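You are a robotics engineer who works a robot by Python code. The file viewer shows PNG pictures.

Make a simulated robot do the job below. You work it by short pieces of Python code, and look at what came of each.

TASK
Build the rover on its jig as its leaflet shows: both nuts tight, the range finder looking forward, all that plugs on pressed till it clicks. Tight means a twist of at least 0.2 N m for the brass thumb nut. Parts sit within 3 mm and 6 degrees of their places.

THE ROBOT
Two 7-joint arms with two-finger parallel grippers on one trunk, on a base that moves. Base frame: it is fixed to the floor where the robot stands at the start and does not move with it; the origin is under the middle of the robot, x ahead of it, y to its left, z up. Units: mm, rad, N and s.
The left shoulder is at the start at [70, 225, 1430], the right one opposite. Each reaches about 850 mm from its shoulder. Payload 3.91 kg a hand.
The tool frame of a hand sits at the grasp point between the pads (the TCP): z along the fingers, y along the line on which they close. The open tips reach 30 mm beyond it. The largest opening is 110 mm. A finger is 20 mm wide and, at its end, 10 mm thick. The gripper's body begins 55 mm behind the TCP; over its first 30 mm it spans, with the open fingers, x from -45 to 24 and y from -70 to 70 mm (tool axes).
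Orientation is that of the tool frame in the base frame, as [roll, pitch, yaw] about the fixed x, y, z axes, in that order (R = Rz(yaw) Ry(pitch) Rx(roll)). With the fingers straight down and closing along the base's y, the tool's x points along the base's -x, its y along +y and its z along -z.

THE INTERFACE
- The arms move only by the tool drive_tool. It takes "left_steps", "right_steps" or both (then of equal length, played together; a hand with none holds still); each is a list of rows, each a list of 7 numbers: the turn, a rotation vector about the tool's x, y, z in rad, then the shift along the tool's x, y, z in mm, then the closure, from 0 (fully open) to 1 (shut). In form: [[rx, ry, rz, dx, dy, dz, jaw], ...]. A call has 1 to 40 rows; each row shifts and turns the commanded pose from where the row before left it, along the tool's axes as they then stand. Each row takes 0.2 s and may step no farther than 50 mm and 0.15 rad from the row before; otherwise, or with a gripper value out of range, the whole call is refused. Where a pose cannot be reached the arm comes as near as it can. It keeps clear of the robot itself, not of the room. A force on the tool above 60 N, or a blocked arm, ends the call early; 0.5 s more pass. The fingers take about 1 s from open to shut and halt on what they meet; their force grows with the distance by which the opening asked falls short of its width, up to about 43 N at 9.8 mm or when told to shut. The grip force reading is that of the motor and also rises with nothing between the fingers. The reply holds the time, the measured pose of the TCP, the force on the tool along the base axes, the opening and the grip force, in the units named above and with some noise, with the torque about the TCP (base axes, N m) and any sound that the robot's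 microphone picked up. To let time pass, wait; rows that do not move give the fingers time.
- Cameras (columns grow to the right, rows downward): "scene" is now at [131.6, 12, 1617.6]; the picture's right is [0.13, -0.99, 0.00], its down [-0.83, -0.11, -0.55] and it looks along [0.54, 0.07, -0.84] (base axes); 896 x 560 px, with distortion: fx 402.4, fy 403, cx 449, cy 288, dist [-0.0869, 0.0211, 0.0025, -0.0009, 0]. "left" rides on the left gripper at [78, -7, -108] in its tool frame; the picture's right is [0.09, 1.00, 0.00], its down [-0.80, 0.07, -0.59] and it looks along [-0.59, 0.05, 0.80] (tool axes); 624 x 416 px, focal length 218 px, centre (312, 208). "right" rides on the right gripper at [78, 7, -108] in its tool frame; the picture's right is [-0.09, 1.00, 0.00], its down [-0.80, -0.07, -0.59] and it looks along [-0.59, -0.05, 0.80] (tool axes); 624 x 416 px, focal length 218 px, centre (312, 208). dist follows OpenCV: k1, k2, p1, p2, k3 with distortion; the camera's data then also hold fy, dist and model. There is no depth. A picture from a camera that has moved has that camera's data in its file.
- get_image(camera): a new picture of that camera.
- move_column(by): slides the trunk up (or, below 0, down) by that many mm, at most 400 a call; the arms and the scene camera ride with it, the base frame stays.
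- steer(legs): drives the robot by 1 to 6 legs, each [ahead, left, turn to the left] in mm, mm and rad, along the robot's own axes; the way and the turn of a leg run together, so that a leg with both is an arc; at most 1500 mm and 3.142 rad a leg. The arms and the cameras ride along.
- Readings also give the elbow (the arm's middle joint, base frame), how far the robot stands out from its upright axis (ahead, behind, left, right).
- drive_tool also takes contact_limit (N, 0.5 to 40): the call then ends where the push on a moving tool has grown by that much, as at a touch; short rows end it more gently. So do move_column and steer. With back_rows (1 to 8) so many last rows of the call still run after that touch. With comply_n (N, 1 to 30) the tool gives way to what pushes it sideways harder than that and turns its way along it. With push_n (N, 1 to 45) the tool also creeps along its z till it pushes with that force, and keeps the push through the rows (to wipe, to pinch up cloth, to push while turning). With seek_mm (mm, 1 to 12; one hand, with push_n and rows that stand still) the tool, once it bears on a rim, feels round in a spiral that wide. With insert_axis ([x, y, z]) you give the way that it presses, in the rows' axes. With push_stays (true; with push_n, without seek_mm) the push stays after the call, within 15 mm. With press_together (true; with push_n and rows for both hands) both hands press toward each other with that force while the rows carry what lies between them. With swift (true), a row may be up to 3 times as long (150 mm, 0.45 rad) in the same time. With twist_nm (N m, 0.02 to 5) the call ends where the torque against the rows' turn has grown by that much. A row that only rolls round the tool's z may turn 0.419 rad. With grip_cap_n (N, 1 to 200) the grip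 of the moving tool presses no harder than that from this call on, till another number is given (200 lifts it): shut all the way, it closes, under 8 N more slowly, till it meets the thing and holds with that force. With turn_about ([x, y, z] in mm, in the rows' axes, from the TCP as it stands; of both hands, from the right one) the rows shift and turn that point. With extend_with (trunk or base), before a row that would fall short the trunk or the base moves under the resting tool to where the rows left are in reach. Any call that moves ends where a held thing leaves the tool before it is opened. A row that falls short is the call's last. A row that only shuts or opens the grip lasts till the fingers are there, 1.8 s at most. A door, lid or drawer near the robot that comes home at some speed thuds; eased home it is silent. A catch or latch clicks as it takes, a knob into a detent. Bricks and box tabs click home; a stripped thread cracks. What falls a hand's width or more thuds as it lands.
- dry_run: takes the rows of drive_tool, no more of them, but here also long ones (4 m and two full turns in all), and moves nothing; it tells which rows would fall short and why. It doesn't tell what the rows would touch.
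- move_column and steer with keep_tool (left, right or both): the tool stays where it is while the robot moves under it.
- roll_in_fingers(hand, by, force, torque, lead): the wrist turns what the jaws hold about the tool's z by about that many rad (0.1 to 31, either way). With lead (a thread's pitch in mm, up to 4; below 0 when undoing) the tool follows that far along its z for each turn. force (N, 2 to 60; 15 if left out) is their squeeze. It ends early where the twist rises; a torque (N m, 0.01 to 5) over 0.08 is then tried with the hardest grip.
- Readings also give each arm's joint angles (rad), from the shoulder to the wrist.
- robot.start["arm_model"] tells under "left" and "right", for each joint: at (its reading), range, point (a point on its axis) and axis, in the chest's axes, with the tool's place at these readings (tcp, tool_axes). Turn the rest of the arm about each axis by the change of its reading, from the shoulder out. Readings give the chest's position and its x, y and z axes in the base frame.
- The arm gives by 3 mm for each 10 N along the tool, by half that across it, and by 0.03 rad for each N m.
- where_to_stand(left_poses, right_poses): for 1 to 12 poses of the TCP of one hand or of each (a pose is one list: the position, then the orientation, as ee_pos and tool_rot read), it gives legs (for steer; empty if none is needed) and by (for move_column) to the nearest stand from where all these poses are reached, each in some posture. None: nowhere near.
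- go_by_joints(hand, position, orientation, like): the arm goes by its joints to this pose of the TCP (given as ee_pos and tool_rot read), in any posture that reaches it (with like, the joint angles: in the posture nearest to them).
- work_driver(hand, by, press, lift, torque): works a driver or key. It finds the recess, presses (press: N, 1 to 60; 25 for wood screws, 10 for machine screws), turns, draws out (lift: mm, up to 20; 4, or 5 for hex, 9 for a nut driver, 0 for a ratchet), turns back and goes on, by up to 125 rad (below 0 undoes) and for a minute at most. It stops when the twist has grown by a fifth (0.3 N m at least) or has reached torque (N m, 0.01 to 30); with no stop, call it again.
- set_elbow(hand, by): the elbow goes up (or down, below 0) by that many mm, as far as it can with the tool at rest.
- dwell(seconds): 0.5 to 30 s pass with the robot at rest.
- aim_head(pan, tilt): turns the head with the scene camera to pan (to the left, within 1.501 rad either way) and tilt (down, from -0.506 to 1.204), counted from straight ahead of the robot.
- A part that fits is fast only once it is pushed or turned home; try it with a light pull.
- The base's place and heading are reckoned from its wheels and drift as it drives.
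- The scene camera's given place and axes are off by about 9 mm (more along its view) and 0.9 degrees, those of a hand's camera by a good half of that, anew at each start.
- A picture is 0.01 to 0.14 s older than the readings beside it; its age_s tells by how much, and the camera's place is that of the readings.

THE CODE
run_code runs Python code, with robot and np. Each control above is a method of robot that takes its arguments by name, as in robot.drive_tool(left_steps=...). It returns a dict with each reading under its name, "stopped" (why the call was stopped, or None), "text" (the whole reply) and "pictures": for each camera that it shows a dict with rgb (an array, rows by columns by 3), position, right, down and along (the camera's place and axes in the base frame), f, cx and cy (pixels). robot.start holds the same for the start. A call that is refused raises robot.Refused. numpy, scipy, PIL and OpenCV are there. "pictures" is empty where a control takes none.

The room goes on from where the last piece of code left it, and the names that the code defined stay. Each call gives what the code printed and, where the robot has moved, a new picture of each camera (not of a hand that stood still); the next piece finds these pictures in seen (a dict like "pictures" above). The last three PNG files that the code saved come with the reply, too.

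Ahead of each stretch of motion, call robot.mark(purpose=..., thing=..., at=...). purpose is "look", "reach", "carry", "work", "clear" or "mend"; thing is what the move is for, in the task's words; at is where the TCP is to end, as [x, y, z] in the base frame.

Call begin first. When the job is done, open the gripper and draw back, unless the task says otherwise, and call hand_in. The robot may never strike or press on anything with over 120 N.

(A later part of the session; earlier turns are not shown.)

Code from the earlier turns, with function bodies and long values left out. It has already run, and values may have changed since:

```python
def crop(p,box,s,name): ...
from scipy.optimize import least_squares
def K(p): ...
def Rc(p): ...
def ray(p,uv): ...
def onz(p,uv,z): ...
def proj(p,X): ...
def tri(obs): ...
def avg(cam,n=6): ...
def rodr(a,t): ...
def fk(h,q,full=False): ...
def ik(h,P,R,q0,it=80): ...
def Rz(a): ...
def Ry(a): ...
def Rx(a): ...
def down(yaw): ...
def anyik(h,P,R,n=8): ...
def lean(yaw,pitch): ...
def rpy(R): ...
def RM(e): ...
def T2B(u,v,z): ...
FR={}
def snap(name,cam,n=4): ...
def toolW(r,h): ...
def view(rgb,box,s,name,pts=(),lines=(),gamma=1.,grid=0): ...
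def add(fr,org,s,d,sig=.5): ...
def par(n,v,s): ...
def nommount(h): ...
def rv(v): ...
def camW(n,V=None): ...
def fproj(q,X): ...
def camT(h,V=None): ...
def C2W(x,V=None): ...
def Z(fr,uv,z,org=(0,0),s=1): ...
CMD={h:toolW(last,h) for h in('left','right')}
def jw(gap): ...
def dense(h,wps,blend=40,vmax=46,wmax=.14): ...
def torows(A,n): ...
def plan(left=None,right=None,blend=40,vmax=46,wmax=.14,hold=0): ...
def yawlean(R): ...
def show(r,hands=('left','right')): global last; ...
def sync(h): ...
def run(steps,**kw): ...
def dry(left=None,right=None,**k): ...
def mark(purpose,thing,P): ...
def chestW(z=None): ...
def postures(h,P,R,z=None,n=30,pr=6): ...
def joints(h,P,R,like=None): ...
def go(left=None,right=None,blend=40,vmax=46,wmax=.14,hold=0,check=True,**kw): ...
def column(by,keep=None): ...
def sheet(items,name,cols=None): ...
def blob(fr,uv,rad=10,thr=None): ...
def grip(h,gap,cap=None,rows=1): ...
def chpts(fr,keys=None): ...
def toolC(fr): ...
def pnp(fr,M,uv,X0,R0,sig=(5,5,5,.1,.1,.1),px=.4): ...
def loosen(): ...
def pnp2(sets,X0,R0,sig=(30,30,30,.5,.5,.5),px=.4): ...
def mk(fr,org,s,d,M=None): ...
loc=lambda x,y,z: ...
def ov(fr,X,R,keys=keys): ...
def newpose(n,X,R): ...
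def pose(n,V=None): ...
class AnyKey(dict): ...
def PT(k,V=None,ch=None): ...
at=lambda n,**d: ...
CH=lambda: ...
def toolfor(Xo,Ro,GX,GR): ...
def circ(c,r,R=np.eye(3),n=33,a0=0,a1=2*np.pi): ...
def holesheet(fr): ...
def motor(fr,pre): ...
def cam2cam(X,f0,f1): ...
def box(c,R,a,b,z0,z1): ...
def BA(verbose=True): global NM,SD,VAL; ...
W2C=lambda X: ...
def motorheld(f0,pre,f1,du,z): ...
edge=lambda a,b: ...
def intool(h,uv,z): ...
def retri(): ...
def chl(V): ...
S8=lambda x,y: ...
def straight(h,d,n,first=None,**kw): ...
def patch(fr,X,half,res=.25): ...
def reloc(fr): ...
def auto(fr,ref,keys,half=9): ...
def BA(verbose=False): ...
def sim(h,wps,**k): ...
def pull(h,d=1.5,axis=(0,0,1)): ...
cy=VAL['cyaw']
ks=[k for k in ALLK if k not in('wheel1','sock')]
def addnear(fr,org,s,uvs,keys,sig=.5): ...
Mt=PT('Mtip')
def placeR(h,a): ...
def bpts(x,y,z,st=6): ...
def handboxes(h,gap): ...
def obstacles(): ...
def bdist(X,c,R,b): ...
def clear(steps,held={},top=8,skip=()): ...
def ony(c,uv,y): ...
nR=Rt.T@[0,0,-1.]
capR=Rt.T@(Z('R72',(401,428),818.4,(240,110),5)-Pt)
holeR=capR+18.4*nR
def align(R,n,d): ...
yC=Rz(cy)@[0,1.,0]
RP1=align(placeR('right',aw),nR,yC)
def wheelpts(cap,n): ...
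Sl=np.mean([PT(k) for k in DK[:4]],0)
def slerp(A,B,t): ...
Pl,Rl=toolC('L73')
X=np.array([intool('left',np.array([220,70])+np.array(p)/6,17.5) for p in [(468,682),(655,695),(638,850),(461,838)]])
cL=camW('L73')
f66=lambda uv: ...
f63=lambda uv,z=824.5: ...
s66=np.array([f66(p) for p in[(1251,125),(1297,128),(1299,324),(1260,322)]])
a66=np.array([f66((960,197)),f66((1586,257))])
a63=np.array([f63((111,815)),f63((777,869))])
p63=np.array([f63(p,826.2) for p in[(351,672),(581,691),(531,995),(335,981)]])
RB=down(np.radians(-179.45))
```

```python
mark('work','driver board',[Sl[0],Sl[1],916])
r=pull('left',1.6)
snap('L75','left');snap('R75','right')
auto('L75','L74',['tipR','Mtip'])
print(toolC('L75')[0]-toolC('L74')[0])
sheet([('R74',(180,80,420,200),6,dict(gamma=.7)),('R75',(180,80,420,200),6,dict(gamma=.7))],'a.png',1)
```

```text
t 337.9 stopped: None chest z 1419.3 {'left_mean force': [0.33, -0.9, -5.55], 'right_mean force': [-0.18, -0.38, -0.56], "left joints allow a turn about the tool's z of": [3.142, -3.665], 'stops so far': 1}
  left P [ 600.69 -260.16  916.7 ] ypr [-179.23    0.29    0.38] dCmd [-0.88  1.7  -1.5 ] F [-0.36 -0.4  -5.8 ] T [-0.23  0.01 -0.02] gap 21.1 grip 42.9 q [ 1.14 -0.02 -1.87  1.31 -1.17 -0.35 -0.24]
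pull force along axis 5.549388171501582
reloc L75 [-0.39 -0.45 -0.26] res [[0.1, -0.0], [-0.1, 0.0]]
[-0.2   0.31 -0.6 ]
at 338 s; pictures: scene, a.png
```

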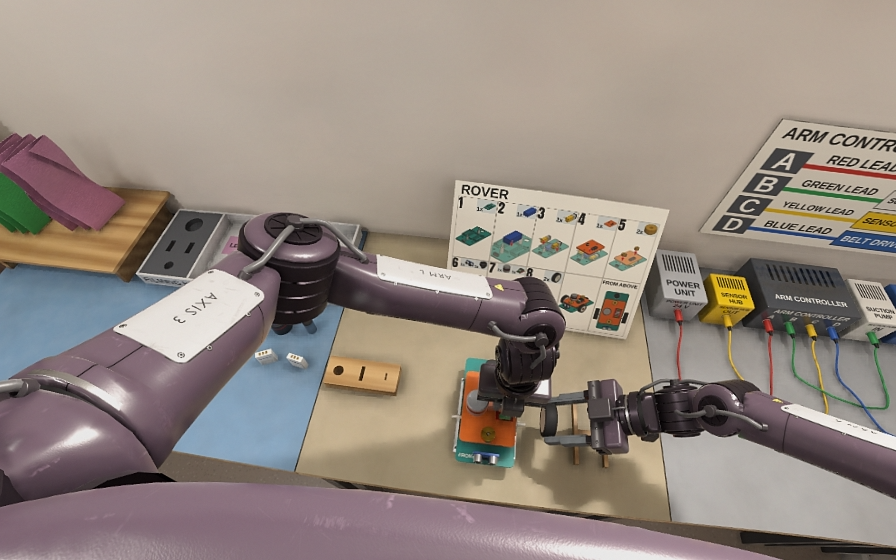

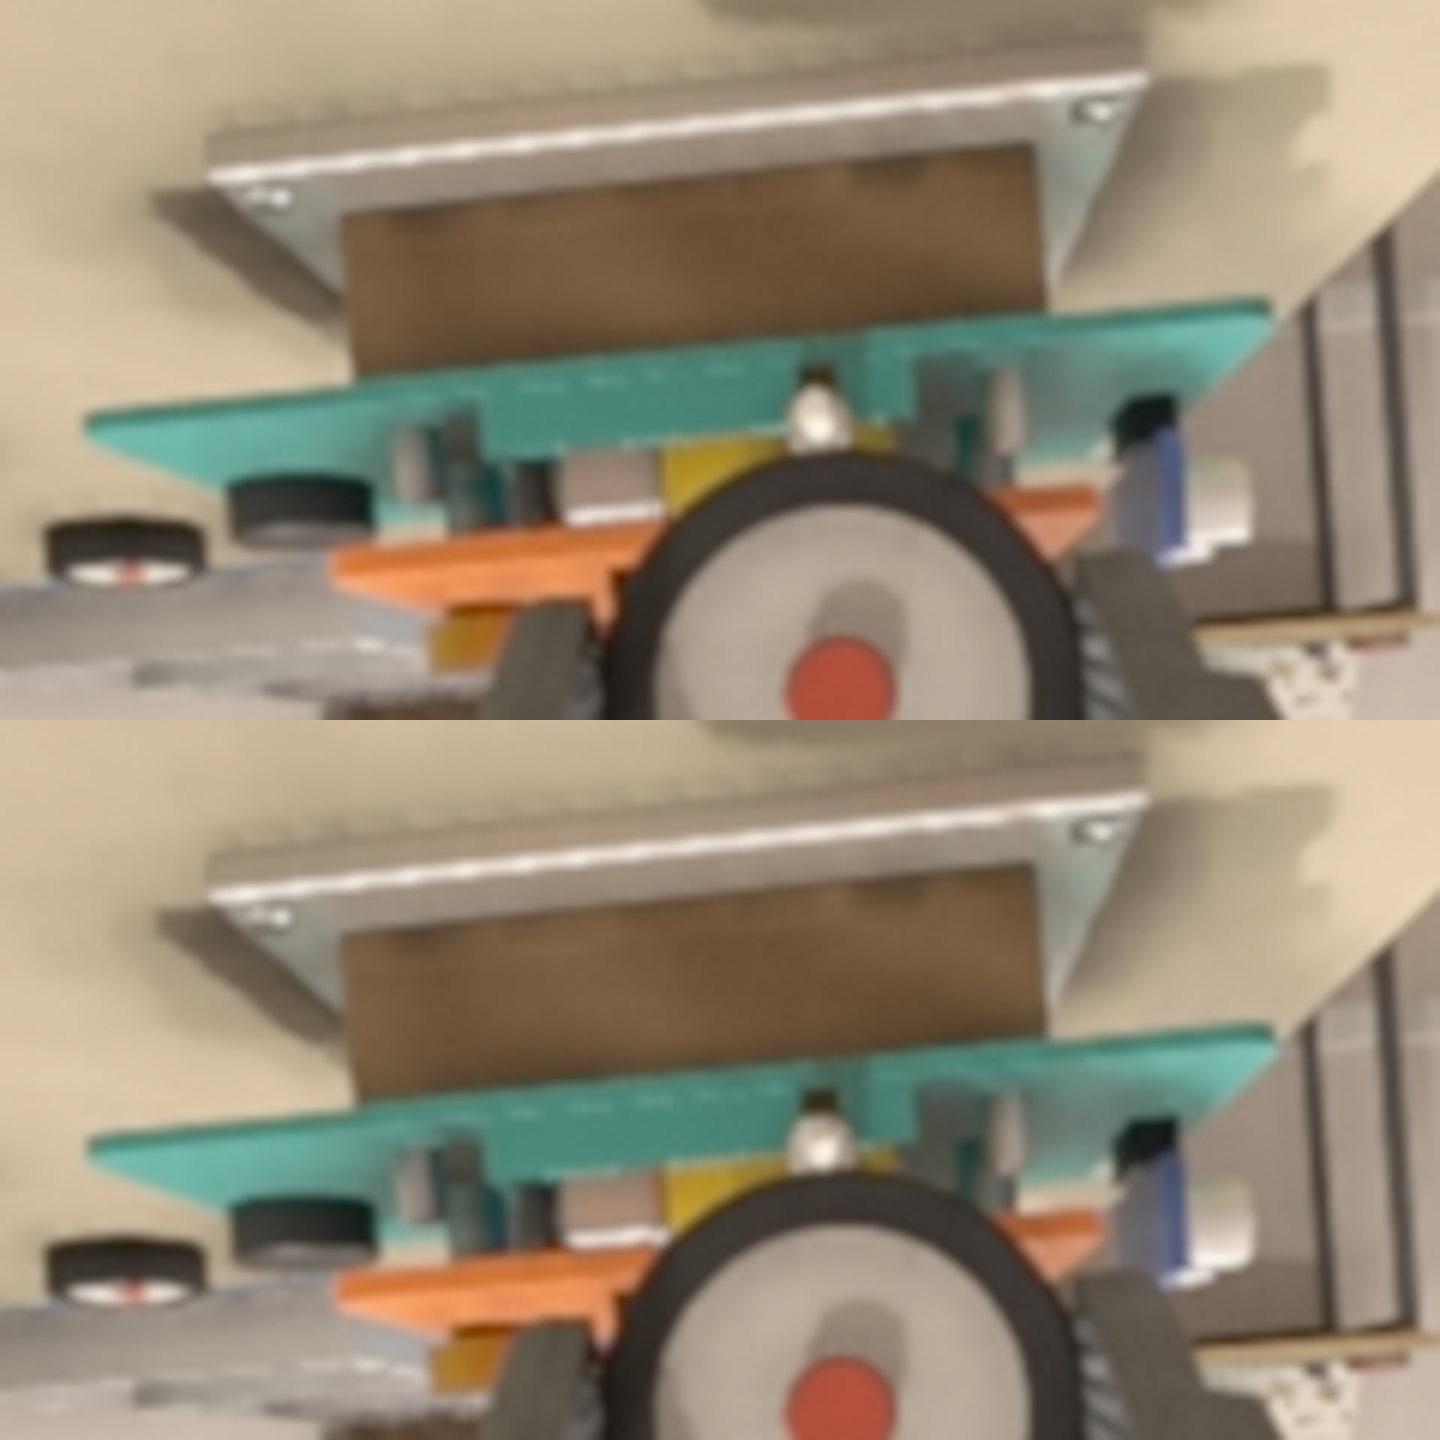

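```python
mark('work','driver board',[Sl[0],Sl[1],916])
r=run({'left_steps':[[0.]*6+[1.]]*4},push_n=15,push_stays=True)
snap('L76','left');snap('R76','right')
cR=camW('R76')
print(list(chl(VAL).keys()))
view(FR['R76'][1]['rgb'],(180,80,420,240),7,'a.png',pts=fproj(cR,[Mt]),gamma=.7)
view(FR['L76'][1]['rgb'],(290,130,450,270),7,'b.png',pts=fproj(camW('L76'),[Mt,toolC('R76')[0]+toolC('R76')[1]@holeR]),gamma=.8)
```

```text
t 338.9 stopped: None chest z 1418.6 {'left_mean force': [-1.36, 1.02, 13.32], 'left_still pressing with': 15, 'right_mean force': [0.28, 0.02, -0.25], "left joints allow a turn about the tool's z of": [2.967, -5.76], 'stops so far': 1}
  left P [ 600.79 -261.36  915.7 ] ypr [-179.35    0.17   -0.15] dCmd [-0.79  0.49 -2.5 ] F [-1.35  1.55 17.  ] T [ 0.06  0.06 -0.01] gap 21.1 grip 43.2 q [ 1.13 -0.03 -1.87  1.29 -1.18 -0.34 -0.25]
['shF', 'shR', 'tipF', 'tipR', 'sock', 'hole', 'pFL', 'bFL', 'lFi', 'lFo', 'pFR', 'bFR', 'rFi', 'rFo', 'pRL', 'bRL', 'lRi', 'lRo', 'pRR', 'bRR', 'rRi', 'rRo', 'hFL', 'hFR', 'hRL', 'hRR', 'HF', 'HR', 'Peg', 'SFR', 'SFL', 'SRL', 'SRR', 'TFR', 'TFL', 'TRL', 'TRR']
at 339 s; pictures: scene, a.png, b.png
```

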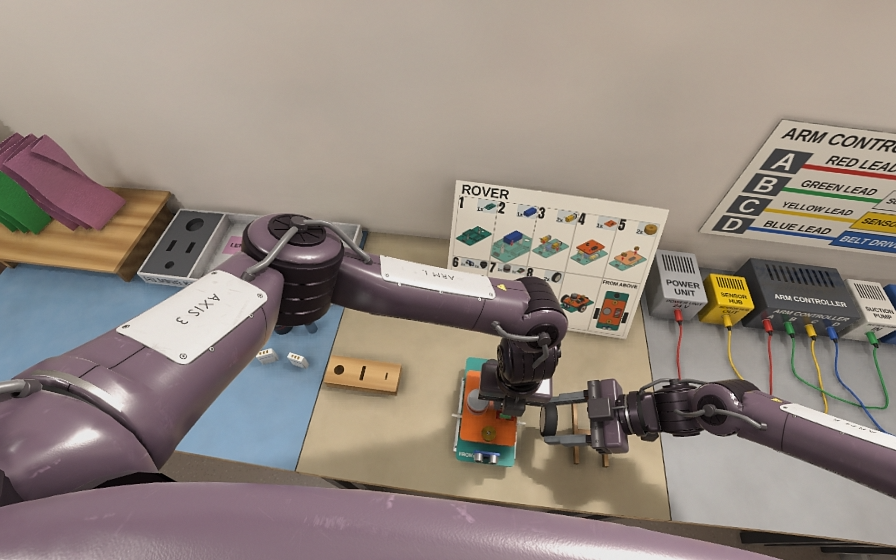

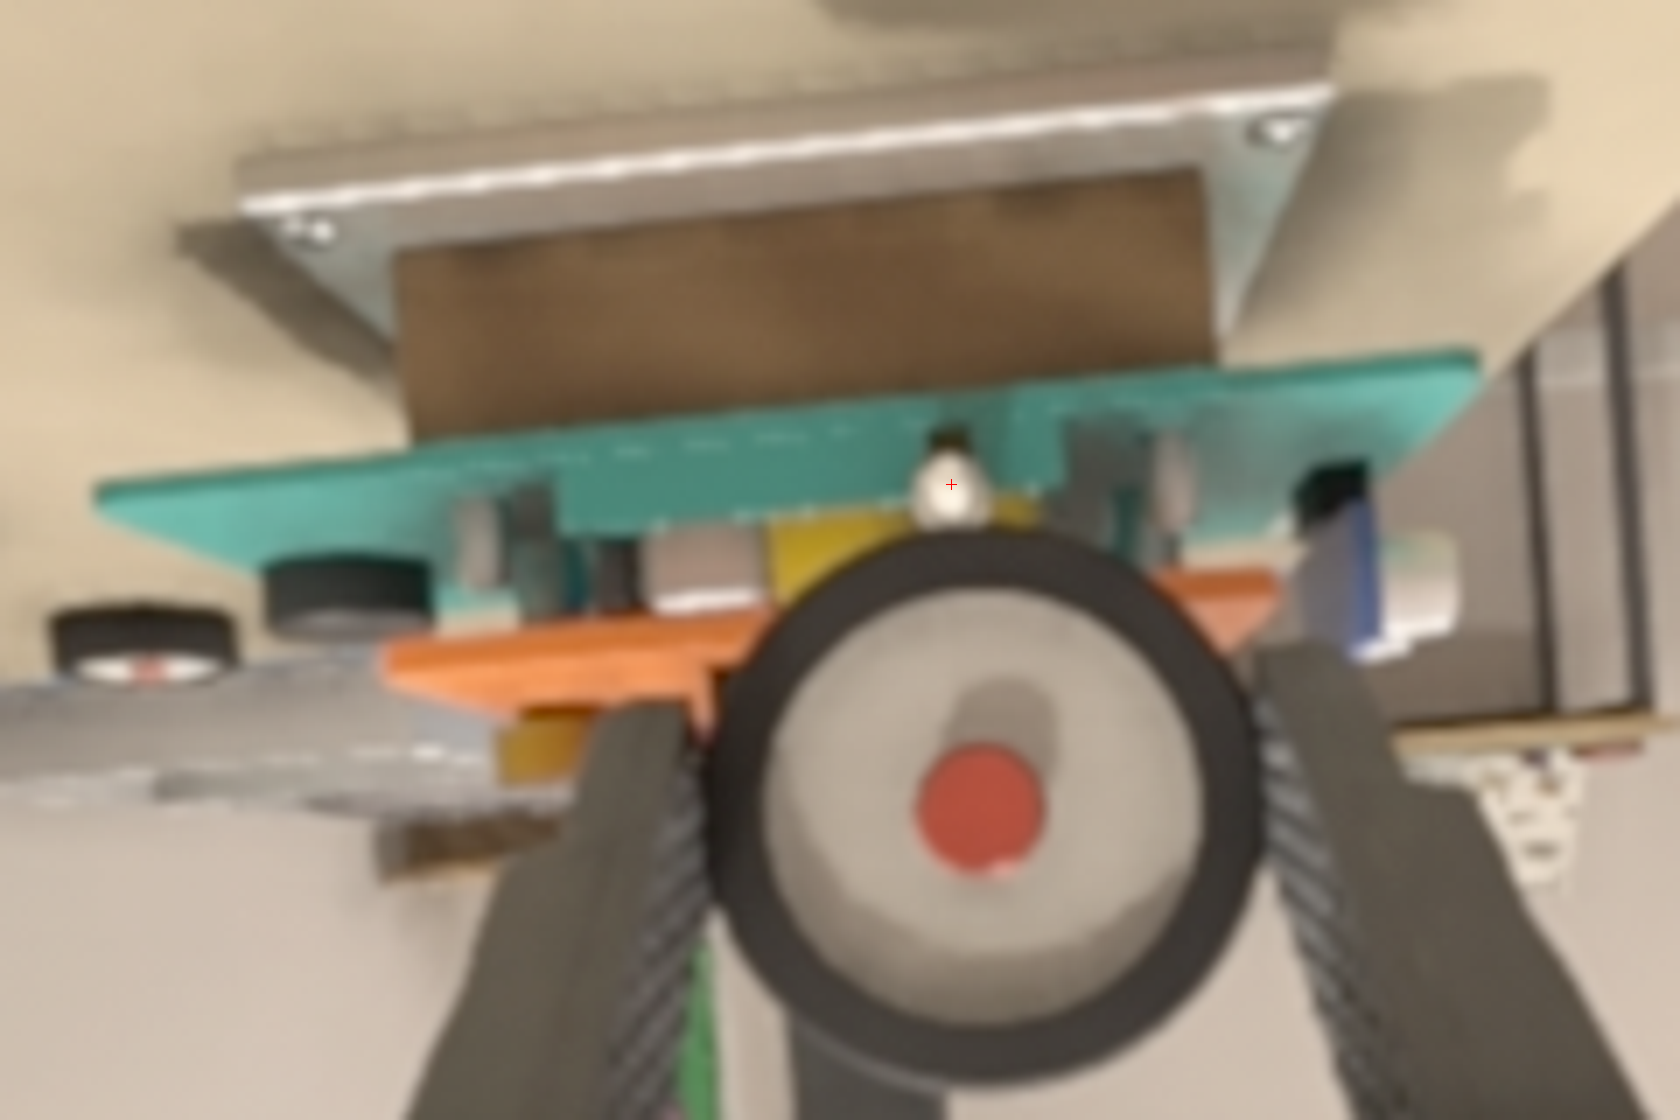

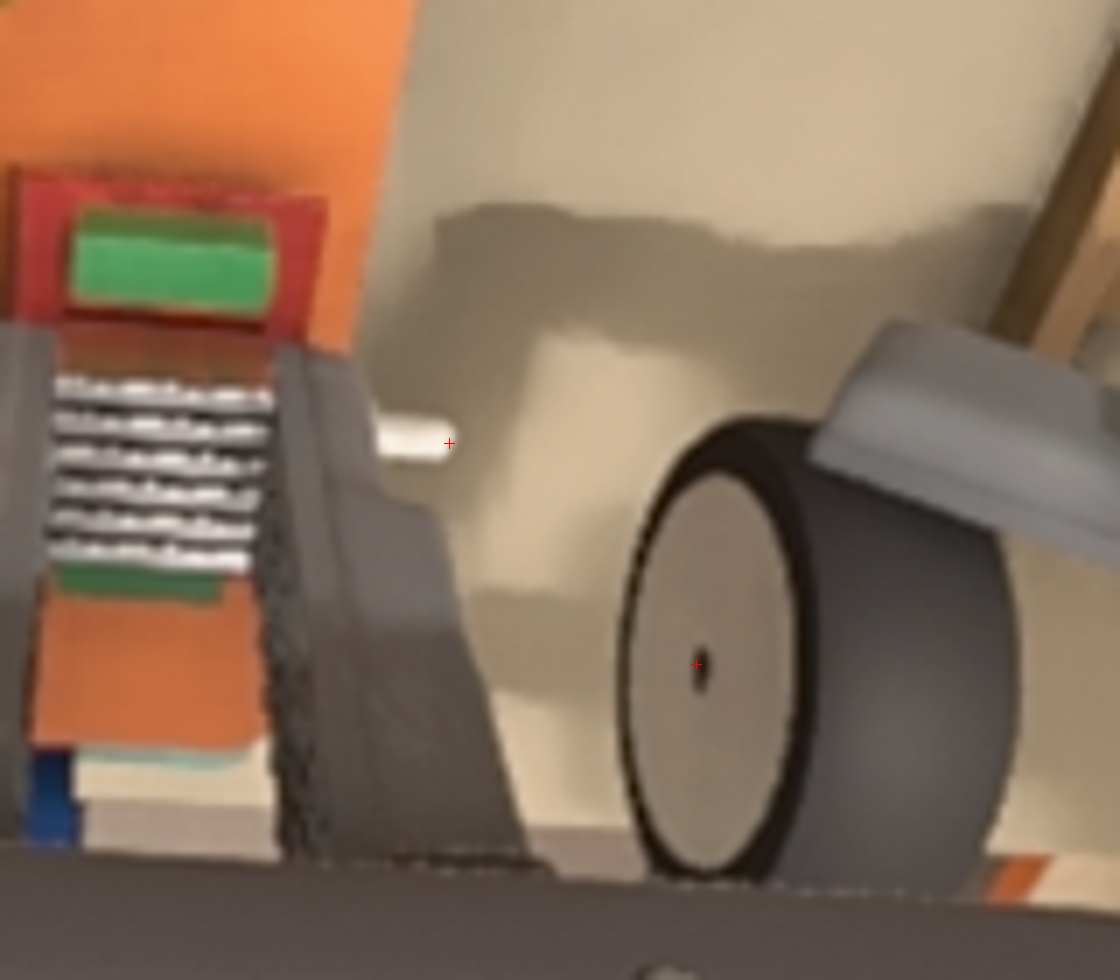

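```python
add('R76',(180,80),7,{'Mtip':(949,480)},.4);reloc('R76')
def onY(fr,uv,y,org,s):
    c=camW(fr);d=ray(c,np.array(org,float)+np.array(uv,float)/s);o=c['position'];p0=C2W([0,y,0]);return o+d*((p0-o)@yC)/(d@yC)
REF={k:onY('R76',uv,y,(180,80),7) for k,uv,y in(('cR',(95,495),-47.5),('cF',(1480,365),-47.5),('dR',(383,663),-43),('dF',(1280,582),-43),('jR',(242,208),-55),('jF',(1334,92),-55),('bR',(394,253),-43),('bF',(1202,167),-43))}
for k in REF: print(k,W2C(REF[k]))
CMD['right']=toolC('R76')
T1=Mt-yC*7-RP1@holeR
wr=[(T1-yC*10+[0,0,4],RP1,None),(T1,RP1,None)]
clear(plan(right=wr+[(T1+yC*20,RP1,None)],blend=8,vmax=16),held={'right':wheelpts(capR,nR)},top=10,skip=('shaftR',))
mark('carry','wheel',T1+yC*19)
r=go(right=wr,blend=8,vmax=16,hold=1)
snap('L77','left');snap('R77','right')
cR=camW('R77');Pt,Rt=toolC('R77')
view(FR['R77'][1]['rgb'],(170,100,430,250),6,'a.png',pts=fproj(cR,[Mt]+list(REF.values())),gamma=.7)
view(FR['L77'][1]['rgb'],(330,150,420,240),12,'b.png',pts=fproj(camW('L77'),[Mt,Pt+Rt@holeR]),lines=[fproj(camW('L77'),[Mt+yC*10,Mt-yC*25])],gamma=.8)
```

```text
reloc R76 [-0.22  0.12  0.5 ] res [[0.0, 0.0]]
cR [104.79 -47.5   -3.27]
cF [-94.54 -47.5   -2.17]
dR [ 66.36 -43.    24.18]
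dF [-65.47 -43.    24.59]
jR [ 75.57 -55.   -38.63]
jF [-75.5  -55.   -38.35]
bR [ 59.02 -43.   -35.38]
bF [-59.17 -43.   -35.41]
   ('right', 'held', 'chassis') 2.9 row 6 of 6
   ('right', 'held', 'deck') 8.8 row 6 of 6
   ('right', 'held', 'left:tip+') 9.3 row 6 of 6
   ('right', 'tip-', 'deck') 11.2 row 6 of 6
   ('right', 'tip+', 'deck') 11.5 row 6 of 6
   ('right', 'tip-', 'chassis') 11.8 row 6 of 6
   ('right', 'tip+', 'chassis') 12.0 row 6 of 6
   ('right', 'held', 'jig') 12.8 row 6 of 6
   ('right', 'held', 'board') 12.8 row 6 of 6
   ('right', 'cam', 'H') 15.3 row 6 of 6
t 340.3 stopped: None chest z 1418.5 {'left_still pressing with': 15, "right joints allow a turn about the tool's z of": [3.316, -3.84], 'stops so far': 1}
  right P [ 582.24 -344.17  867.4 ] ypr [90.93 55.23 -0.03] dCmd [ 0.13 -0.84  2.66] F [ 0.54  0.02 -0.3 ] T [-0.02 -0.    0.  ] gap 57.7 grip 43.2 q [ 0.66  0.93 -1.65  1.41 -0.34  0.55  0.34]
at 340 s; pictures: scene, right, a.png, b.png
```

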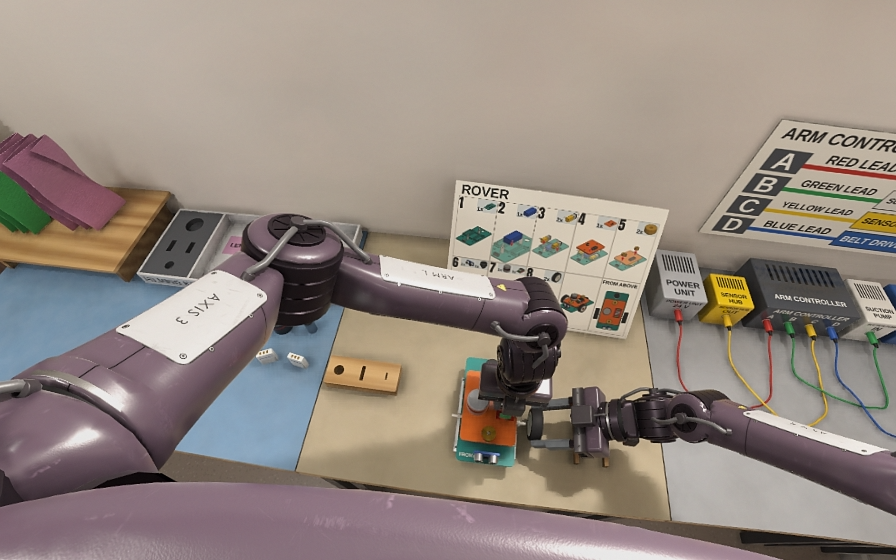

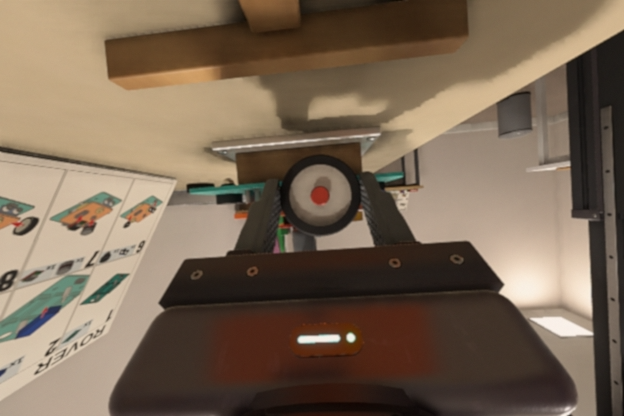

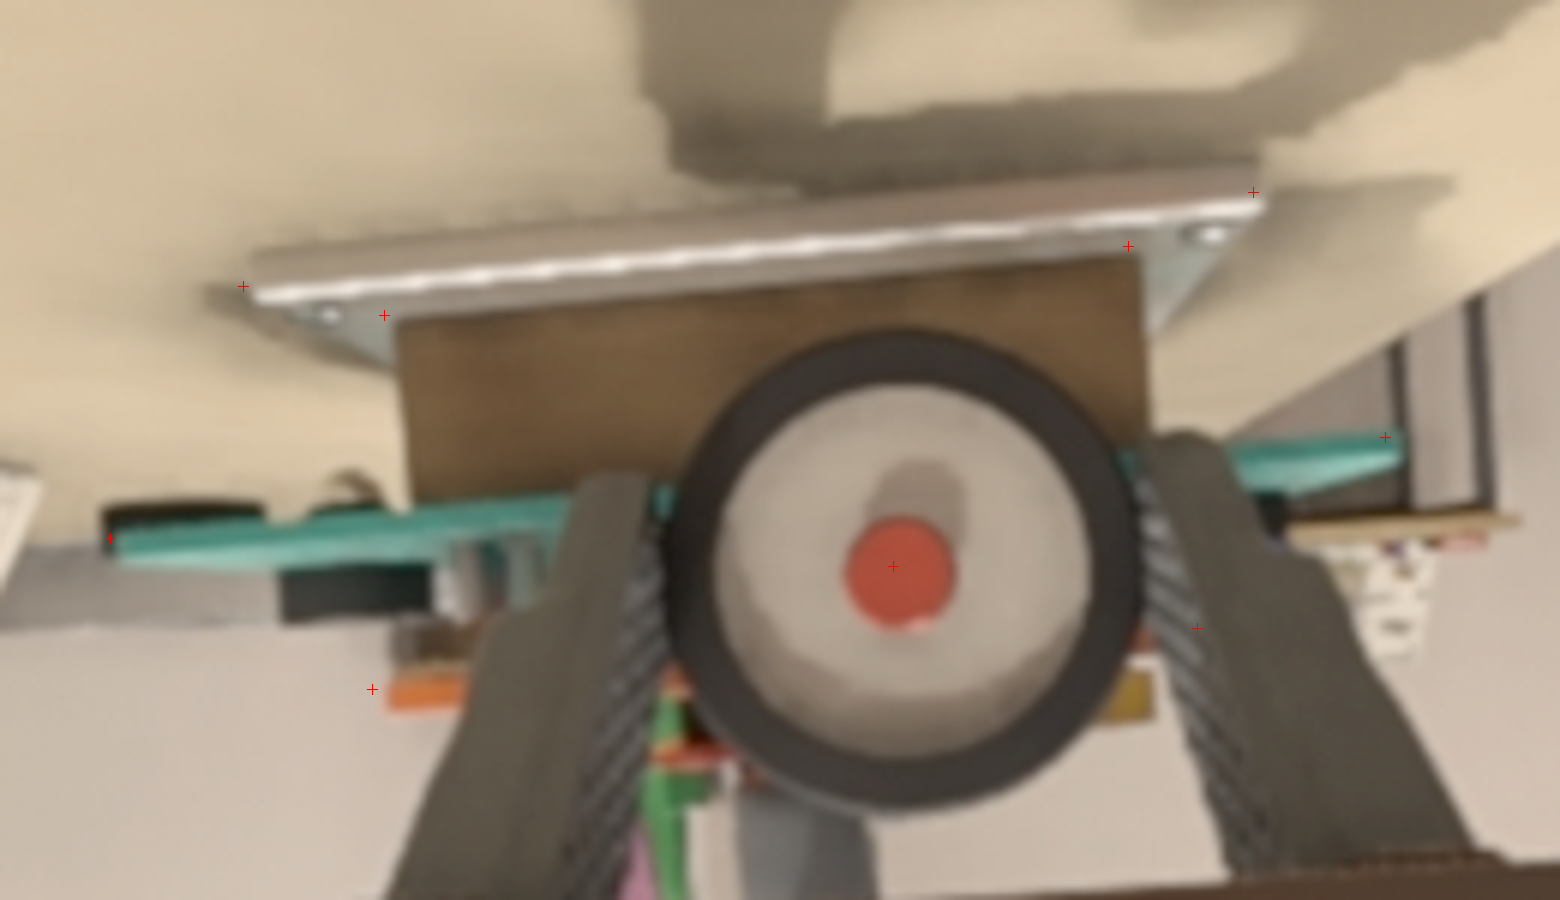

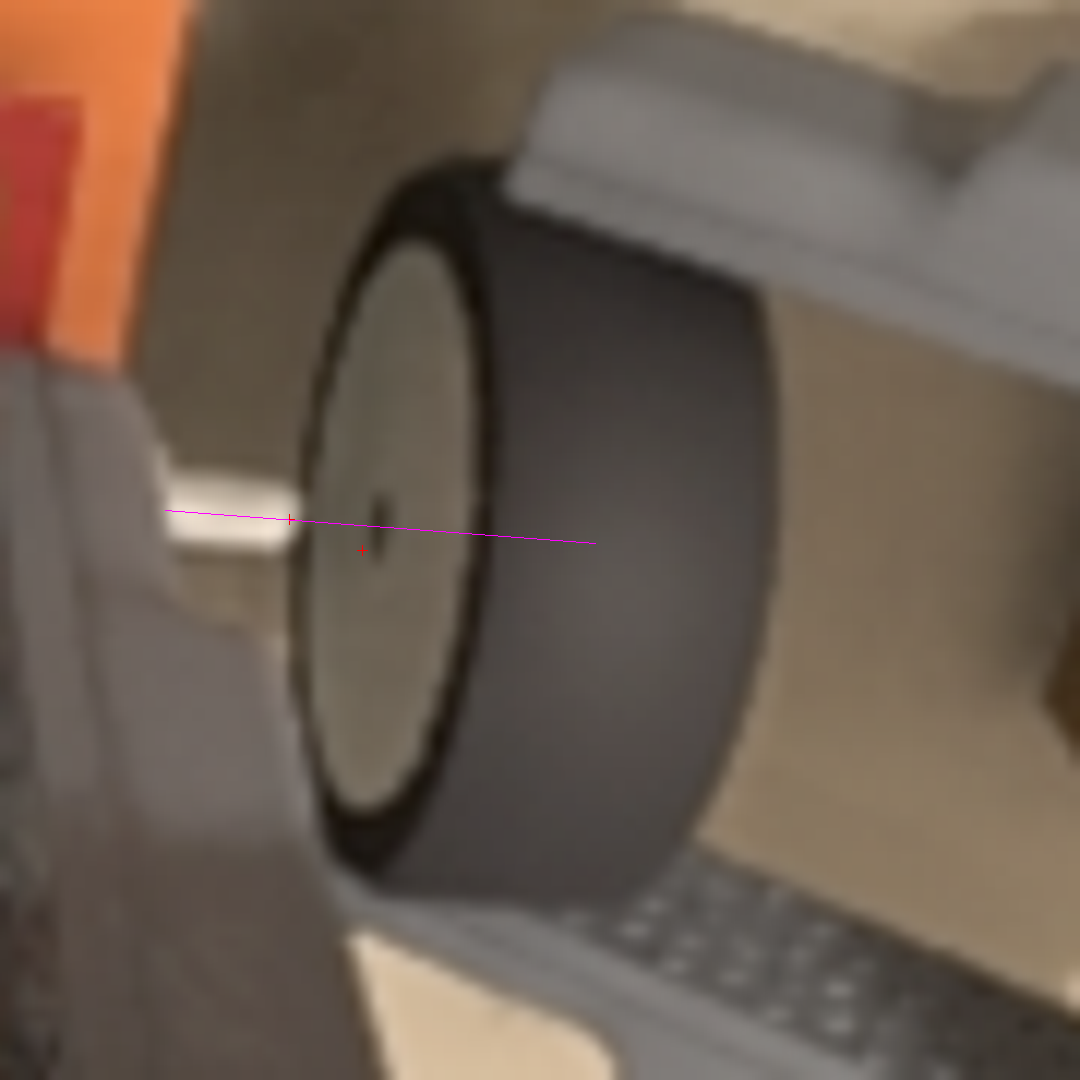

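```python
def reloc2(fr,X,uv,sig=.5):
    names=[f'{fr}_{a}{i}' for a in'tr' for i in range(3)];sg=np.array([1.3]*3+[.0018]*3)
    def f(z):
        VAL.update(zip(names,z*sg));return np.r_[((fproj(camW(fr),X)-uv)/sig).ravel(),z]
    s=least_squares(f,np.zeros(6),loss='soft_l1',f_scale=2);f(s.x);print('reloc',fr,(s.x*sg)[:3],'res',(s.fun[:-6].reshape(-1,2)*sig).round(1).tolist())
d=dict(bR=(397,322),bF=(1138,253),jR=(253,296),jF=(1265,204),cR=(118,545),cF=(1400,443),dR=(387,694))
reloc2('R77',np.array([REF[k] for k in d]),np.array(list(d.values()))/6+[170,100])
Pt,Rt=toolC('R77');print('hole - tip',Rz(-cy)@(Pt+Rt@holeR-Mt),'axis',Rz(-cy)@Rt@nR)
cL=camW('L77');print((fproj(cL,[Mt,Pt+Rt@holeR])-[330,150])*12,'seen: tip (290,518), hole (381,529)')
```

```text
reloc R77 [ 1.52  0.03 -1.16] res [[-0.3, 0.1], [0.3, 0.0], [0.3, -0.4], [0.0, -0.7], [0.5, 0.0], [-0.5, 0.3], [-0.6, 0.4]]
hole - tip [ 0.35 -5.89  0.54] axis [0. 1. 0.]
[[289.28 519.99]
 [364.03 525.54]] seen: tip (290,518), hole (381,529)
at 340 s; pictures: none, as the robot has not moved
```

```python
CMD['right']=(Pt,Rt)
axR=Rt.T@yC
r=straight('right',axR*17.5,5,first=Rt.T@(np.array([-.3,0,-.4])+yC*3),contact_limit=4)
snap('L78','left');snap('R78','right')
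Pt,Rt=toolC('R78');print('hole - tip',Rz(-cy)@(Pt+Rt@holeR-Mt))
view(FR['R78'][1]['rgb'],(170,100,430,250),6,'a.png',pts=fproj(camW('R78'),[Mt]+list(REF.values())),gamma=.7)
view(FR['L78'][1]['rgb'],(330,150,420,240),12,'b.png',pts=fproj(camW('L78'),[Mt,Pt+Rt@holeR]),gamma=.8)
```

```text
t 341.9 stopped: None chest z 1418.5 {'left_still pressing with': 15, "right joints allow a turn about the tool's z of": [3.491, -3.84], 'heard': 'snap', 'stops so far': 1}
  right P [ 582.11 -324.46  865.8 ] ypr [90.87 55.    0.03] dCmd [ 0.31 -2.74  0.92] F [-0.88 -3.93 -0.7 ] T [-0.02 -0.03  0.05] gap 57.7 grip 42.8 q [ 0.65  0.9  -1.64  1.42 -0.34  0.5   0.36]
hole - tip [-1.05 11.99  0.46]
at 342 s; pictures: scene, right, a.png, b.png
```

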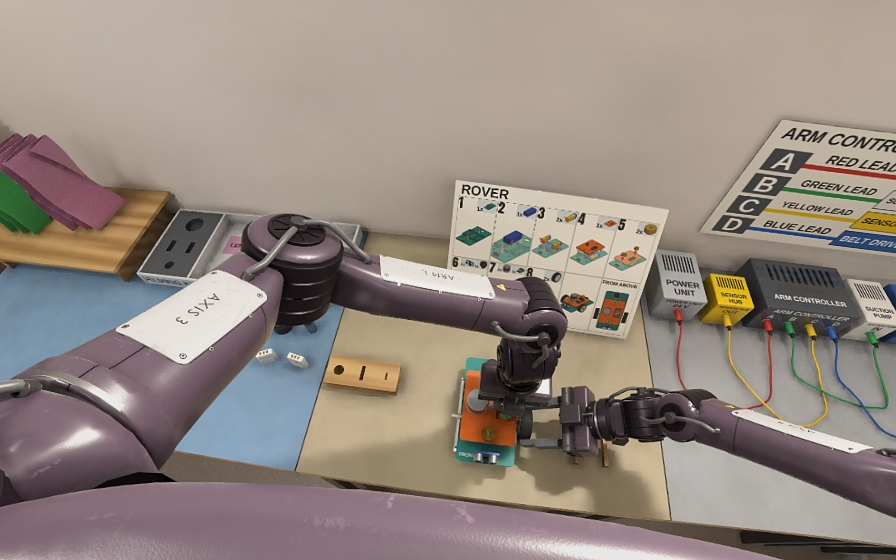

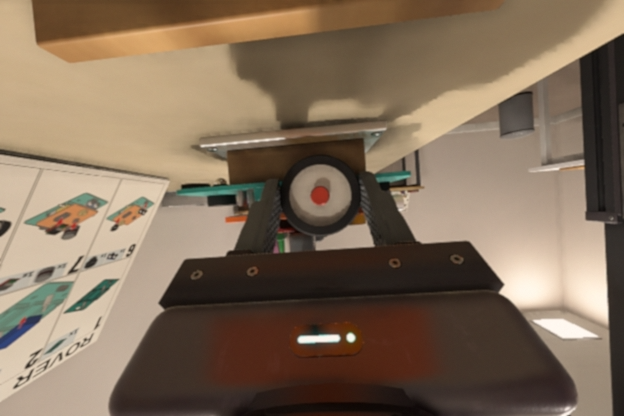

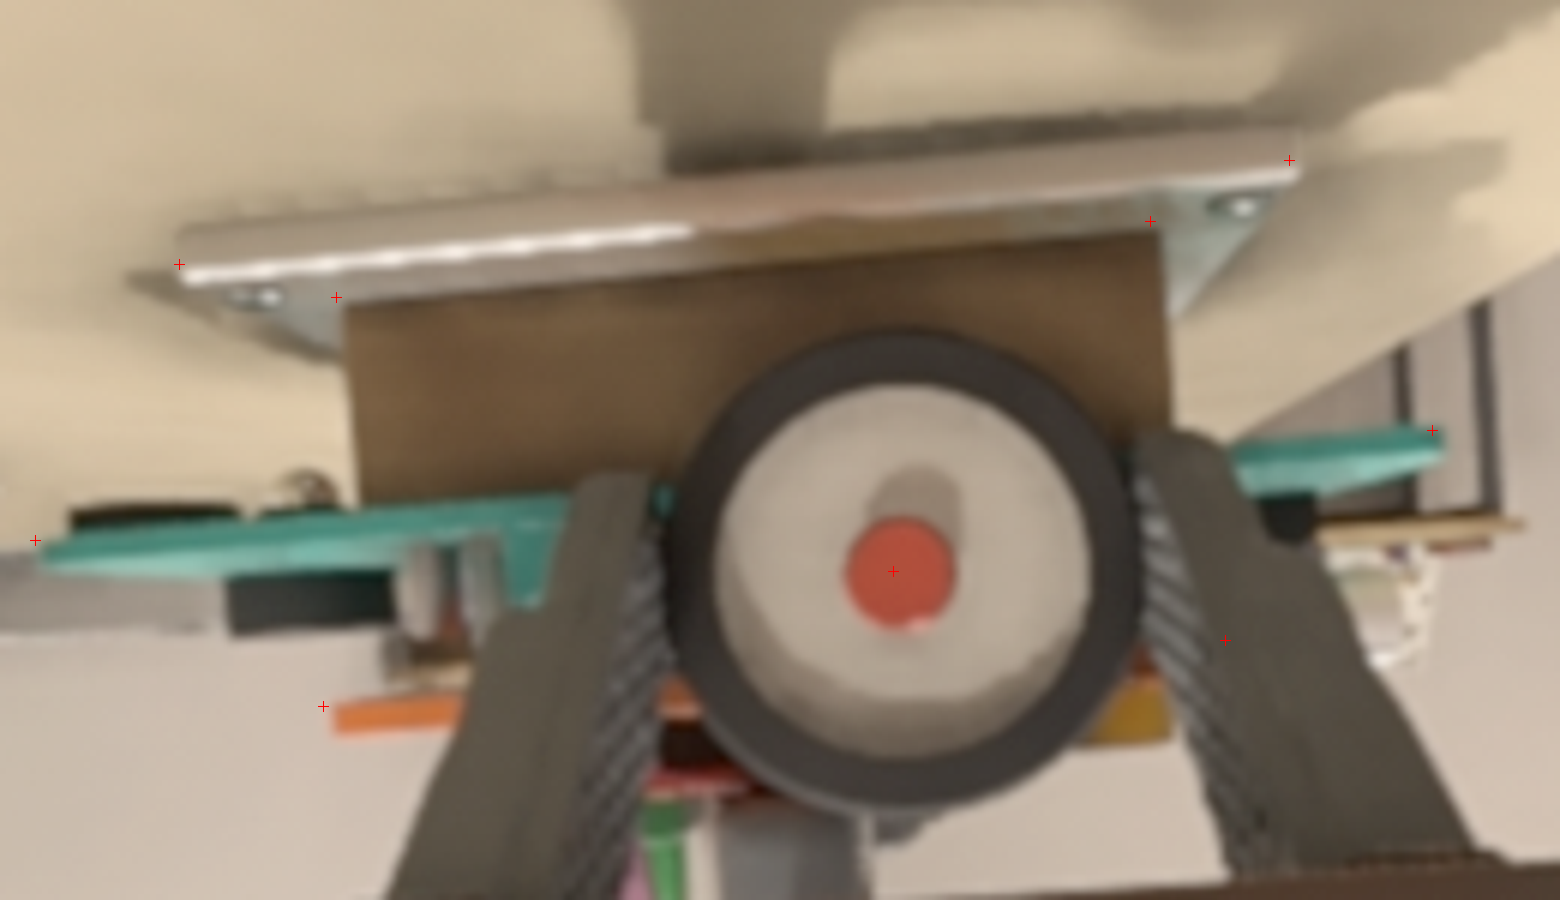

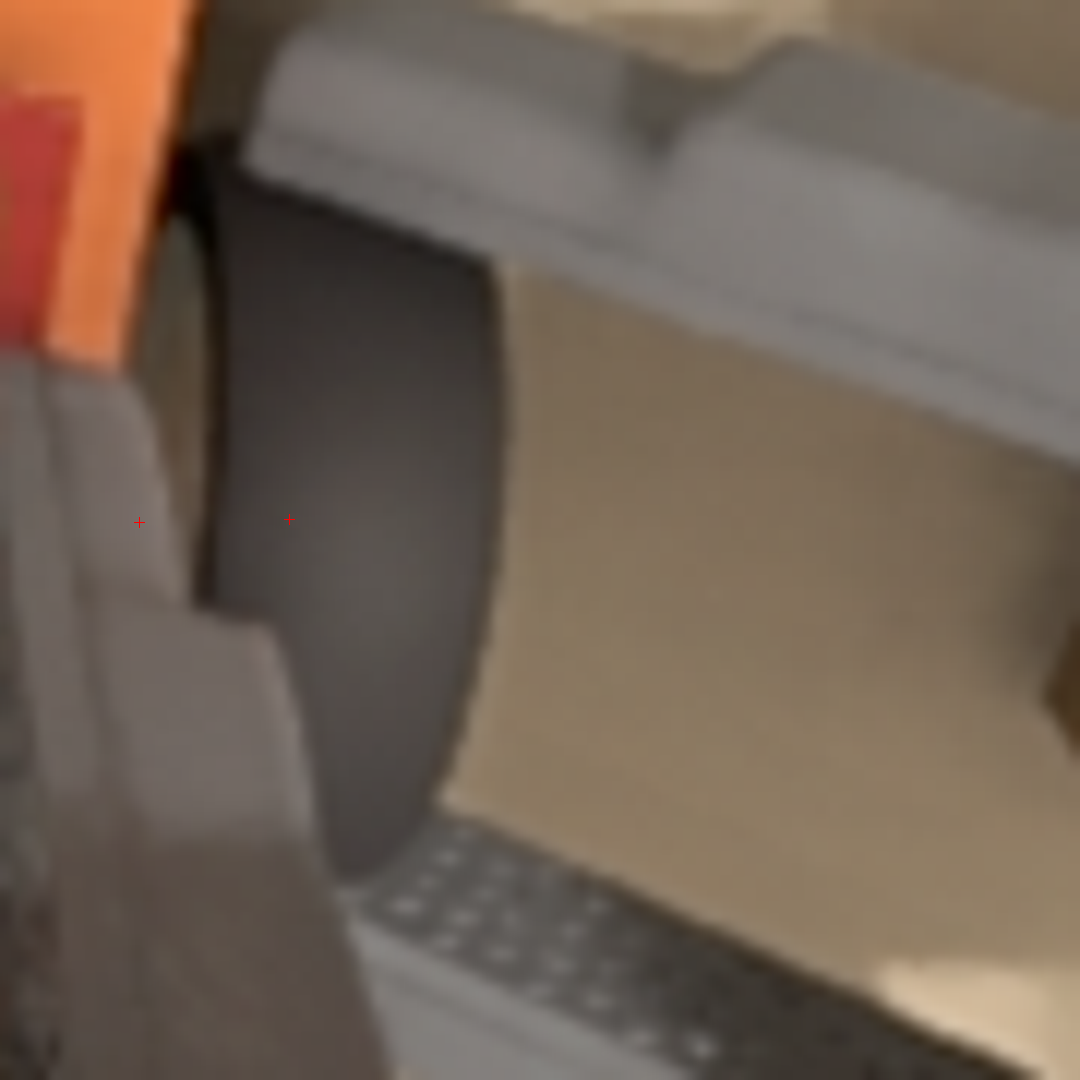

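```python
mark('work','wheel',CMD['right'][0])
r=pull('right',3.0,axR)
snap('L79','left');snap('R79','right')
sheet([('L78',(330,150,420,240),8,dict(gamma=.8)),('L79',(330,150,420,240),8,dict(gamma=.8))],'a.png')
```

```text
t 343.0 stopped: None chest z 1418.5 {'left_mean force': [-2.23, 0.23, 13.63], 'left_still pressing with': 15, 'right_mean force': [-0.31, 0.05, -1.73], "right joints allow a turn about the tool's z of": [3.491, -3.84], 'stops so far': 1}
  right P [ 580.27 -325.72  865.4 ] ypr [90.93 55.   -0.09] dCmd [-1.56 -0.99  0.52] F [-0.64 -0.3  -1.2 ] T [-0.06 -0.02 -0.01] gap 57.7 grip 43.1 q [ 0.65  0.9  -1.64  1.42 -0.34  0.5   0.35]
pull force along axis 0.1552386817310107
at 343 s; pictures: scene, a.png
```

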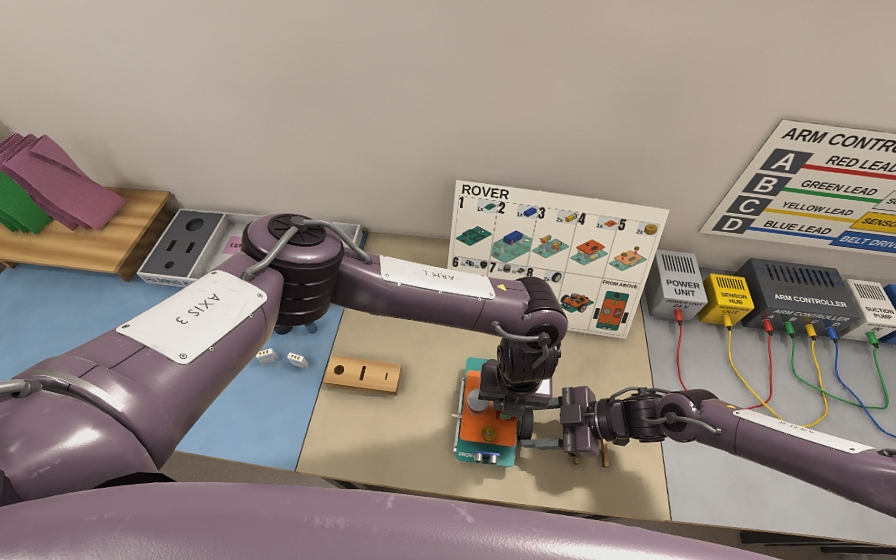

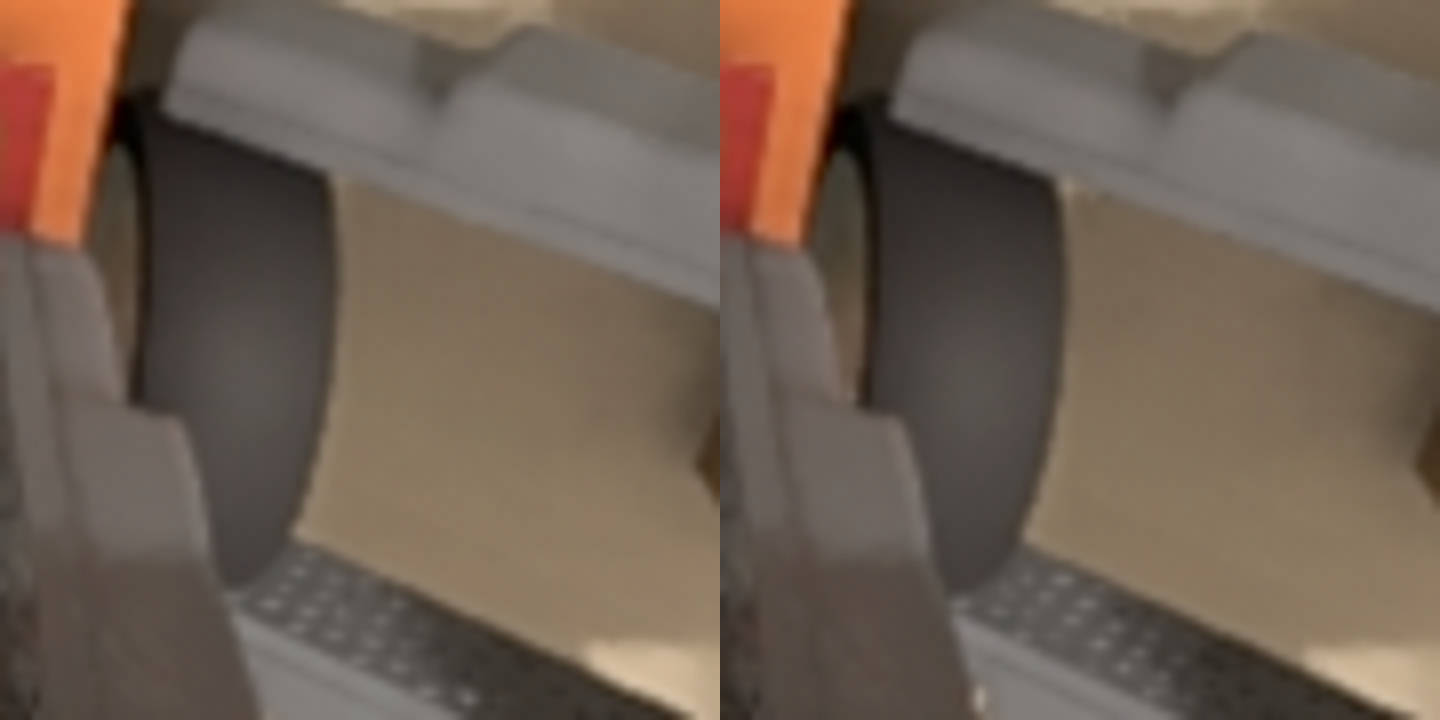

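```python
r=pull('right',2.2,axR)
snap('L80','left');snap('R80','right')
sheet([('L79',(330,150,420,240),8,dict(gamma=.8)),('L80',(330,150,420,240),8,dict(gamma=.8))],'a.png')
def edge(fr,rows,c0,c1):
    a=FR[fr][1]['rgb'][rows[0]:rows[1],c0:c1].astype(float).mean((0,2));m=(a[:2].mean()+a[-2:].mean())/2;i=np.argmax((a>m)!=(a[0]>m));return c0+i-1+(m-a[i-1])/(a[i]-a[i-1])
for f in('L78','L79','L80'): print(f,edge(f,(182,192),366,380))
```

```text
t 344.2 stopped: None chest z 1418.5 {'left_mean force': [-1.9, -0.28, 14.05], 'left_still pressing with': 15, 'right_mean force': [-0.6, 4.35, -3.44], "right joints allow a turn about the tool's z of": [3.491, -3.84], 'stops so far': 1}
  right P [ 580.57 -326.36  865.4 ] ypr [91.04 55.   -0.15] dCmd [-1.29  0.57  0.52] F [ 1.48  3.82 -4.6 ] T [-0.12 -0.    0.1 ] gap 57.7 grip 43.4 q [ 0.65  0.9  -1.64  1.42 -0.34  0.51  0.35]
pull force along axis 4.2848164679097
L78 371.86168032786884
L79 372.9839108910891
L80 373.3741655540721
at 344 s; pictures: scene, a.png
```

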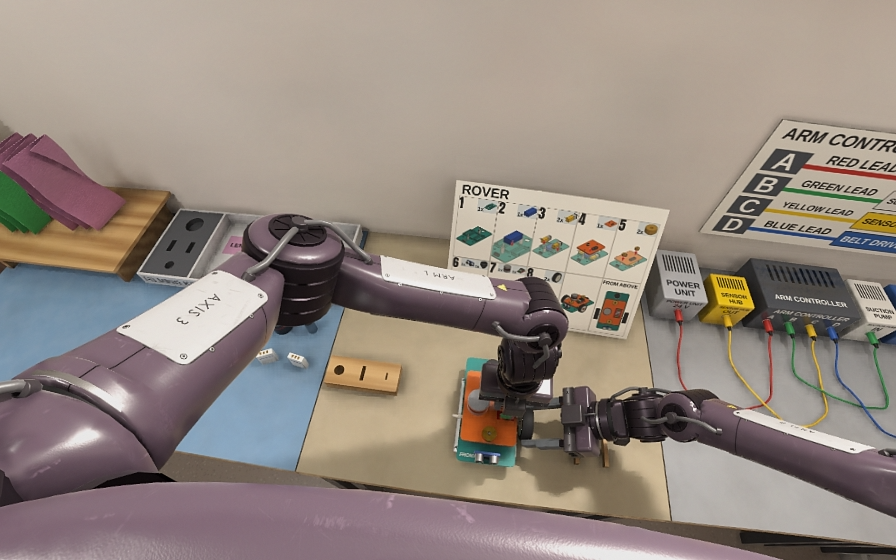

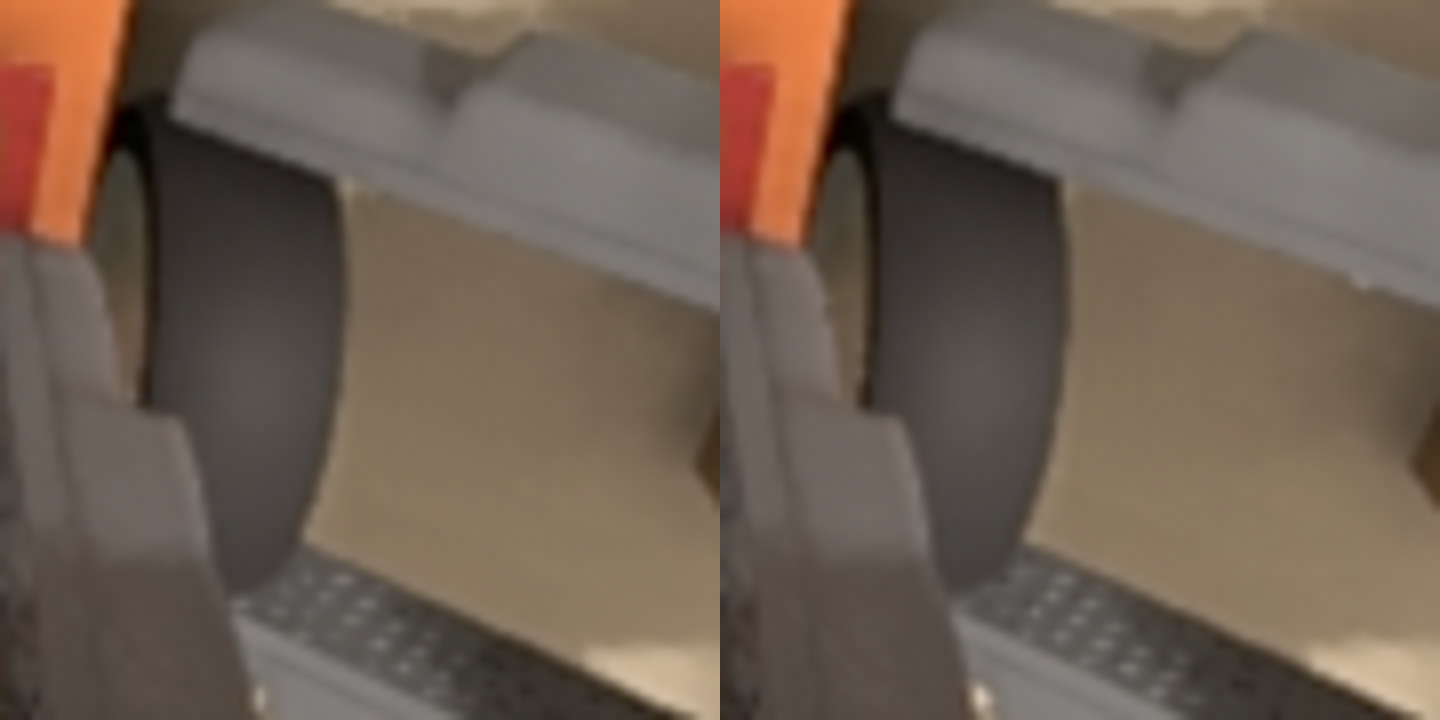

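```python
r=run({'right_steps':[[0.]*6+[1.]]*4},push_n=12,insert_axis=[float(x) for x in axR])
snap('L81','left');snap('R81','right')
print(edge('L81',(182,192),366,380))
```

```text
t 345.2 stopped: None chest z 1419.9 {'left_mean force': [-2.9, 2.84, 15.31], 'left_still pressing with': 15, 'right_mean force': [2.61, -7.07, 0.77], "right joints allow a turn about the tool's z of": [3.491, -3.84], 'stops so far': 1}
  right P [ 581.28 -324.7   865.4 ] ypr [90.81 54.72  0.03] dCmd [-0.58  2.23  0.52] F [ -0.34 -13.06   1.  ] T [-0.09  0.03  0.02] gap 57.7 grip 42.7 q [ 0.65  0.9  -1.64  1.43 -0.34  0.49  0.36]
371.52210526315787
at 345 s; pictures: scene
```

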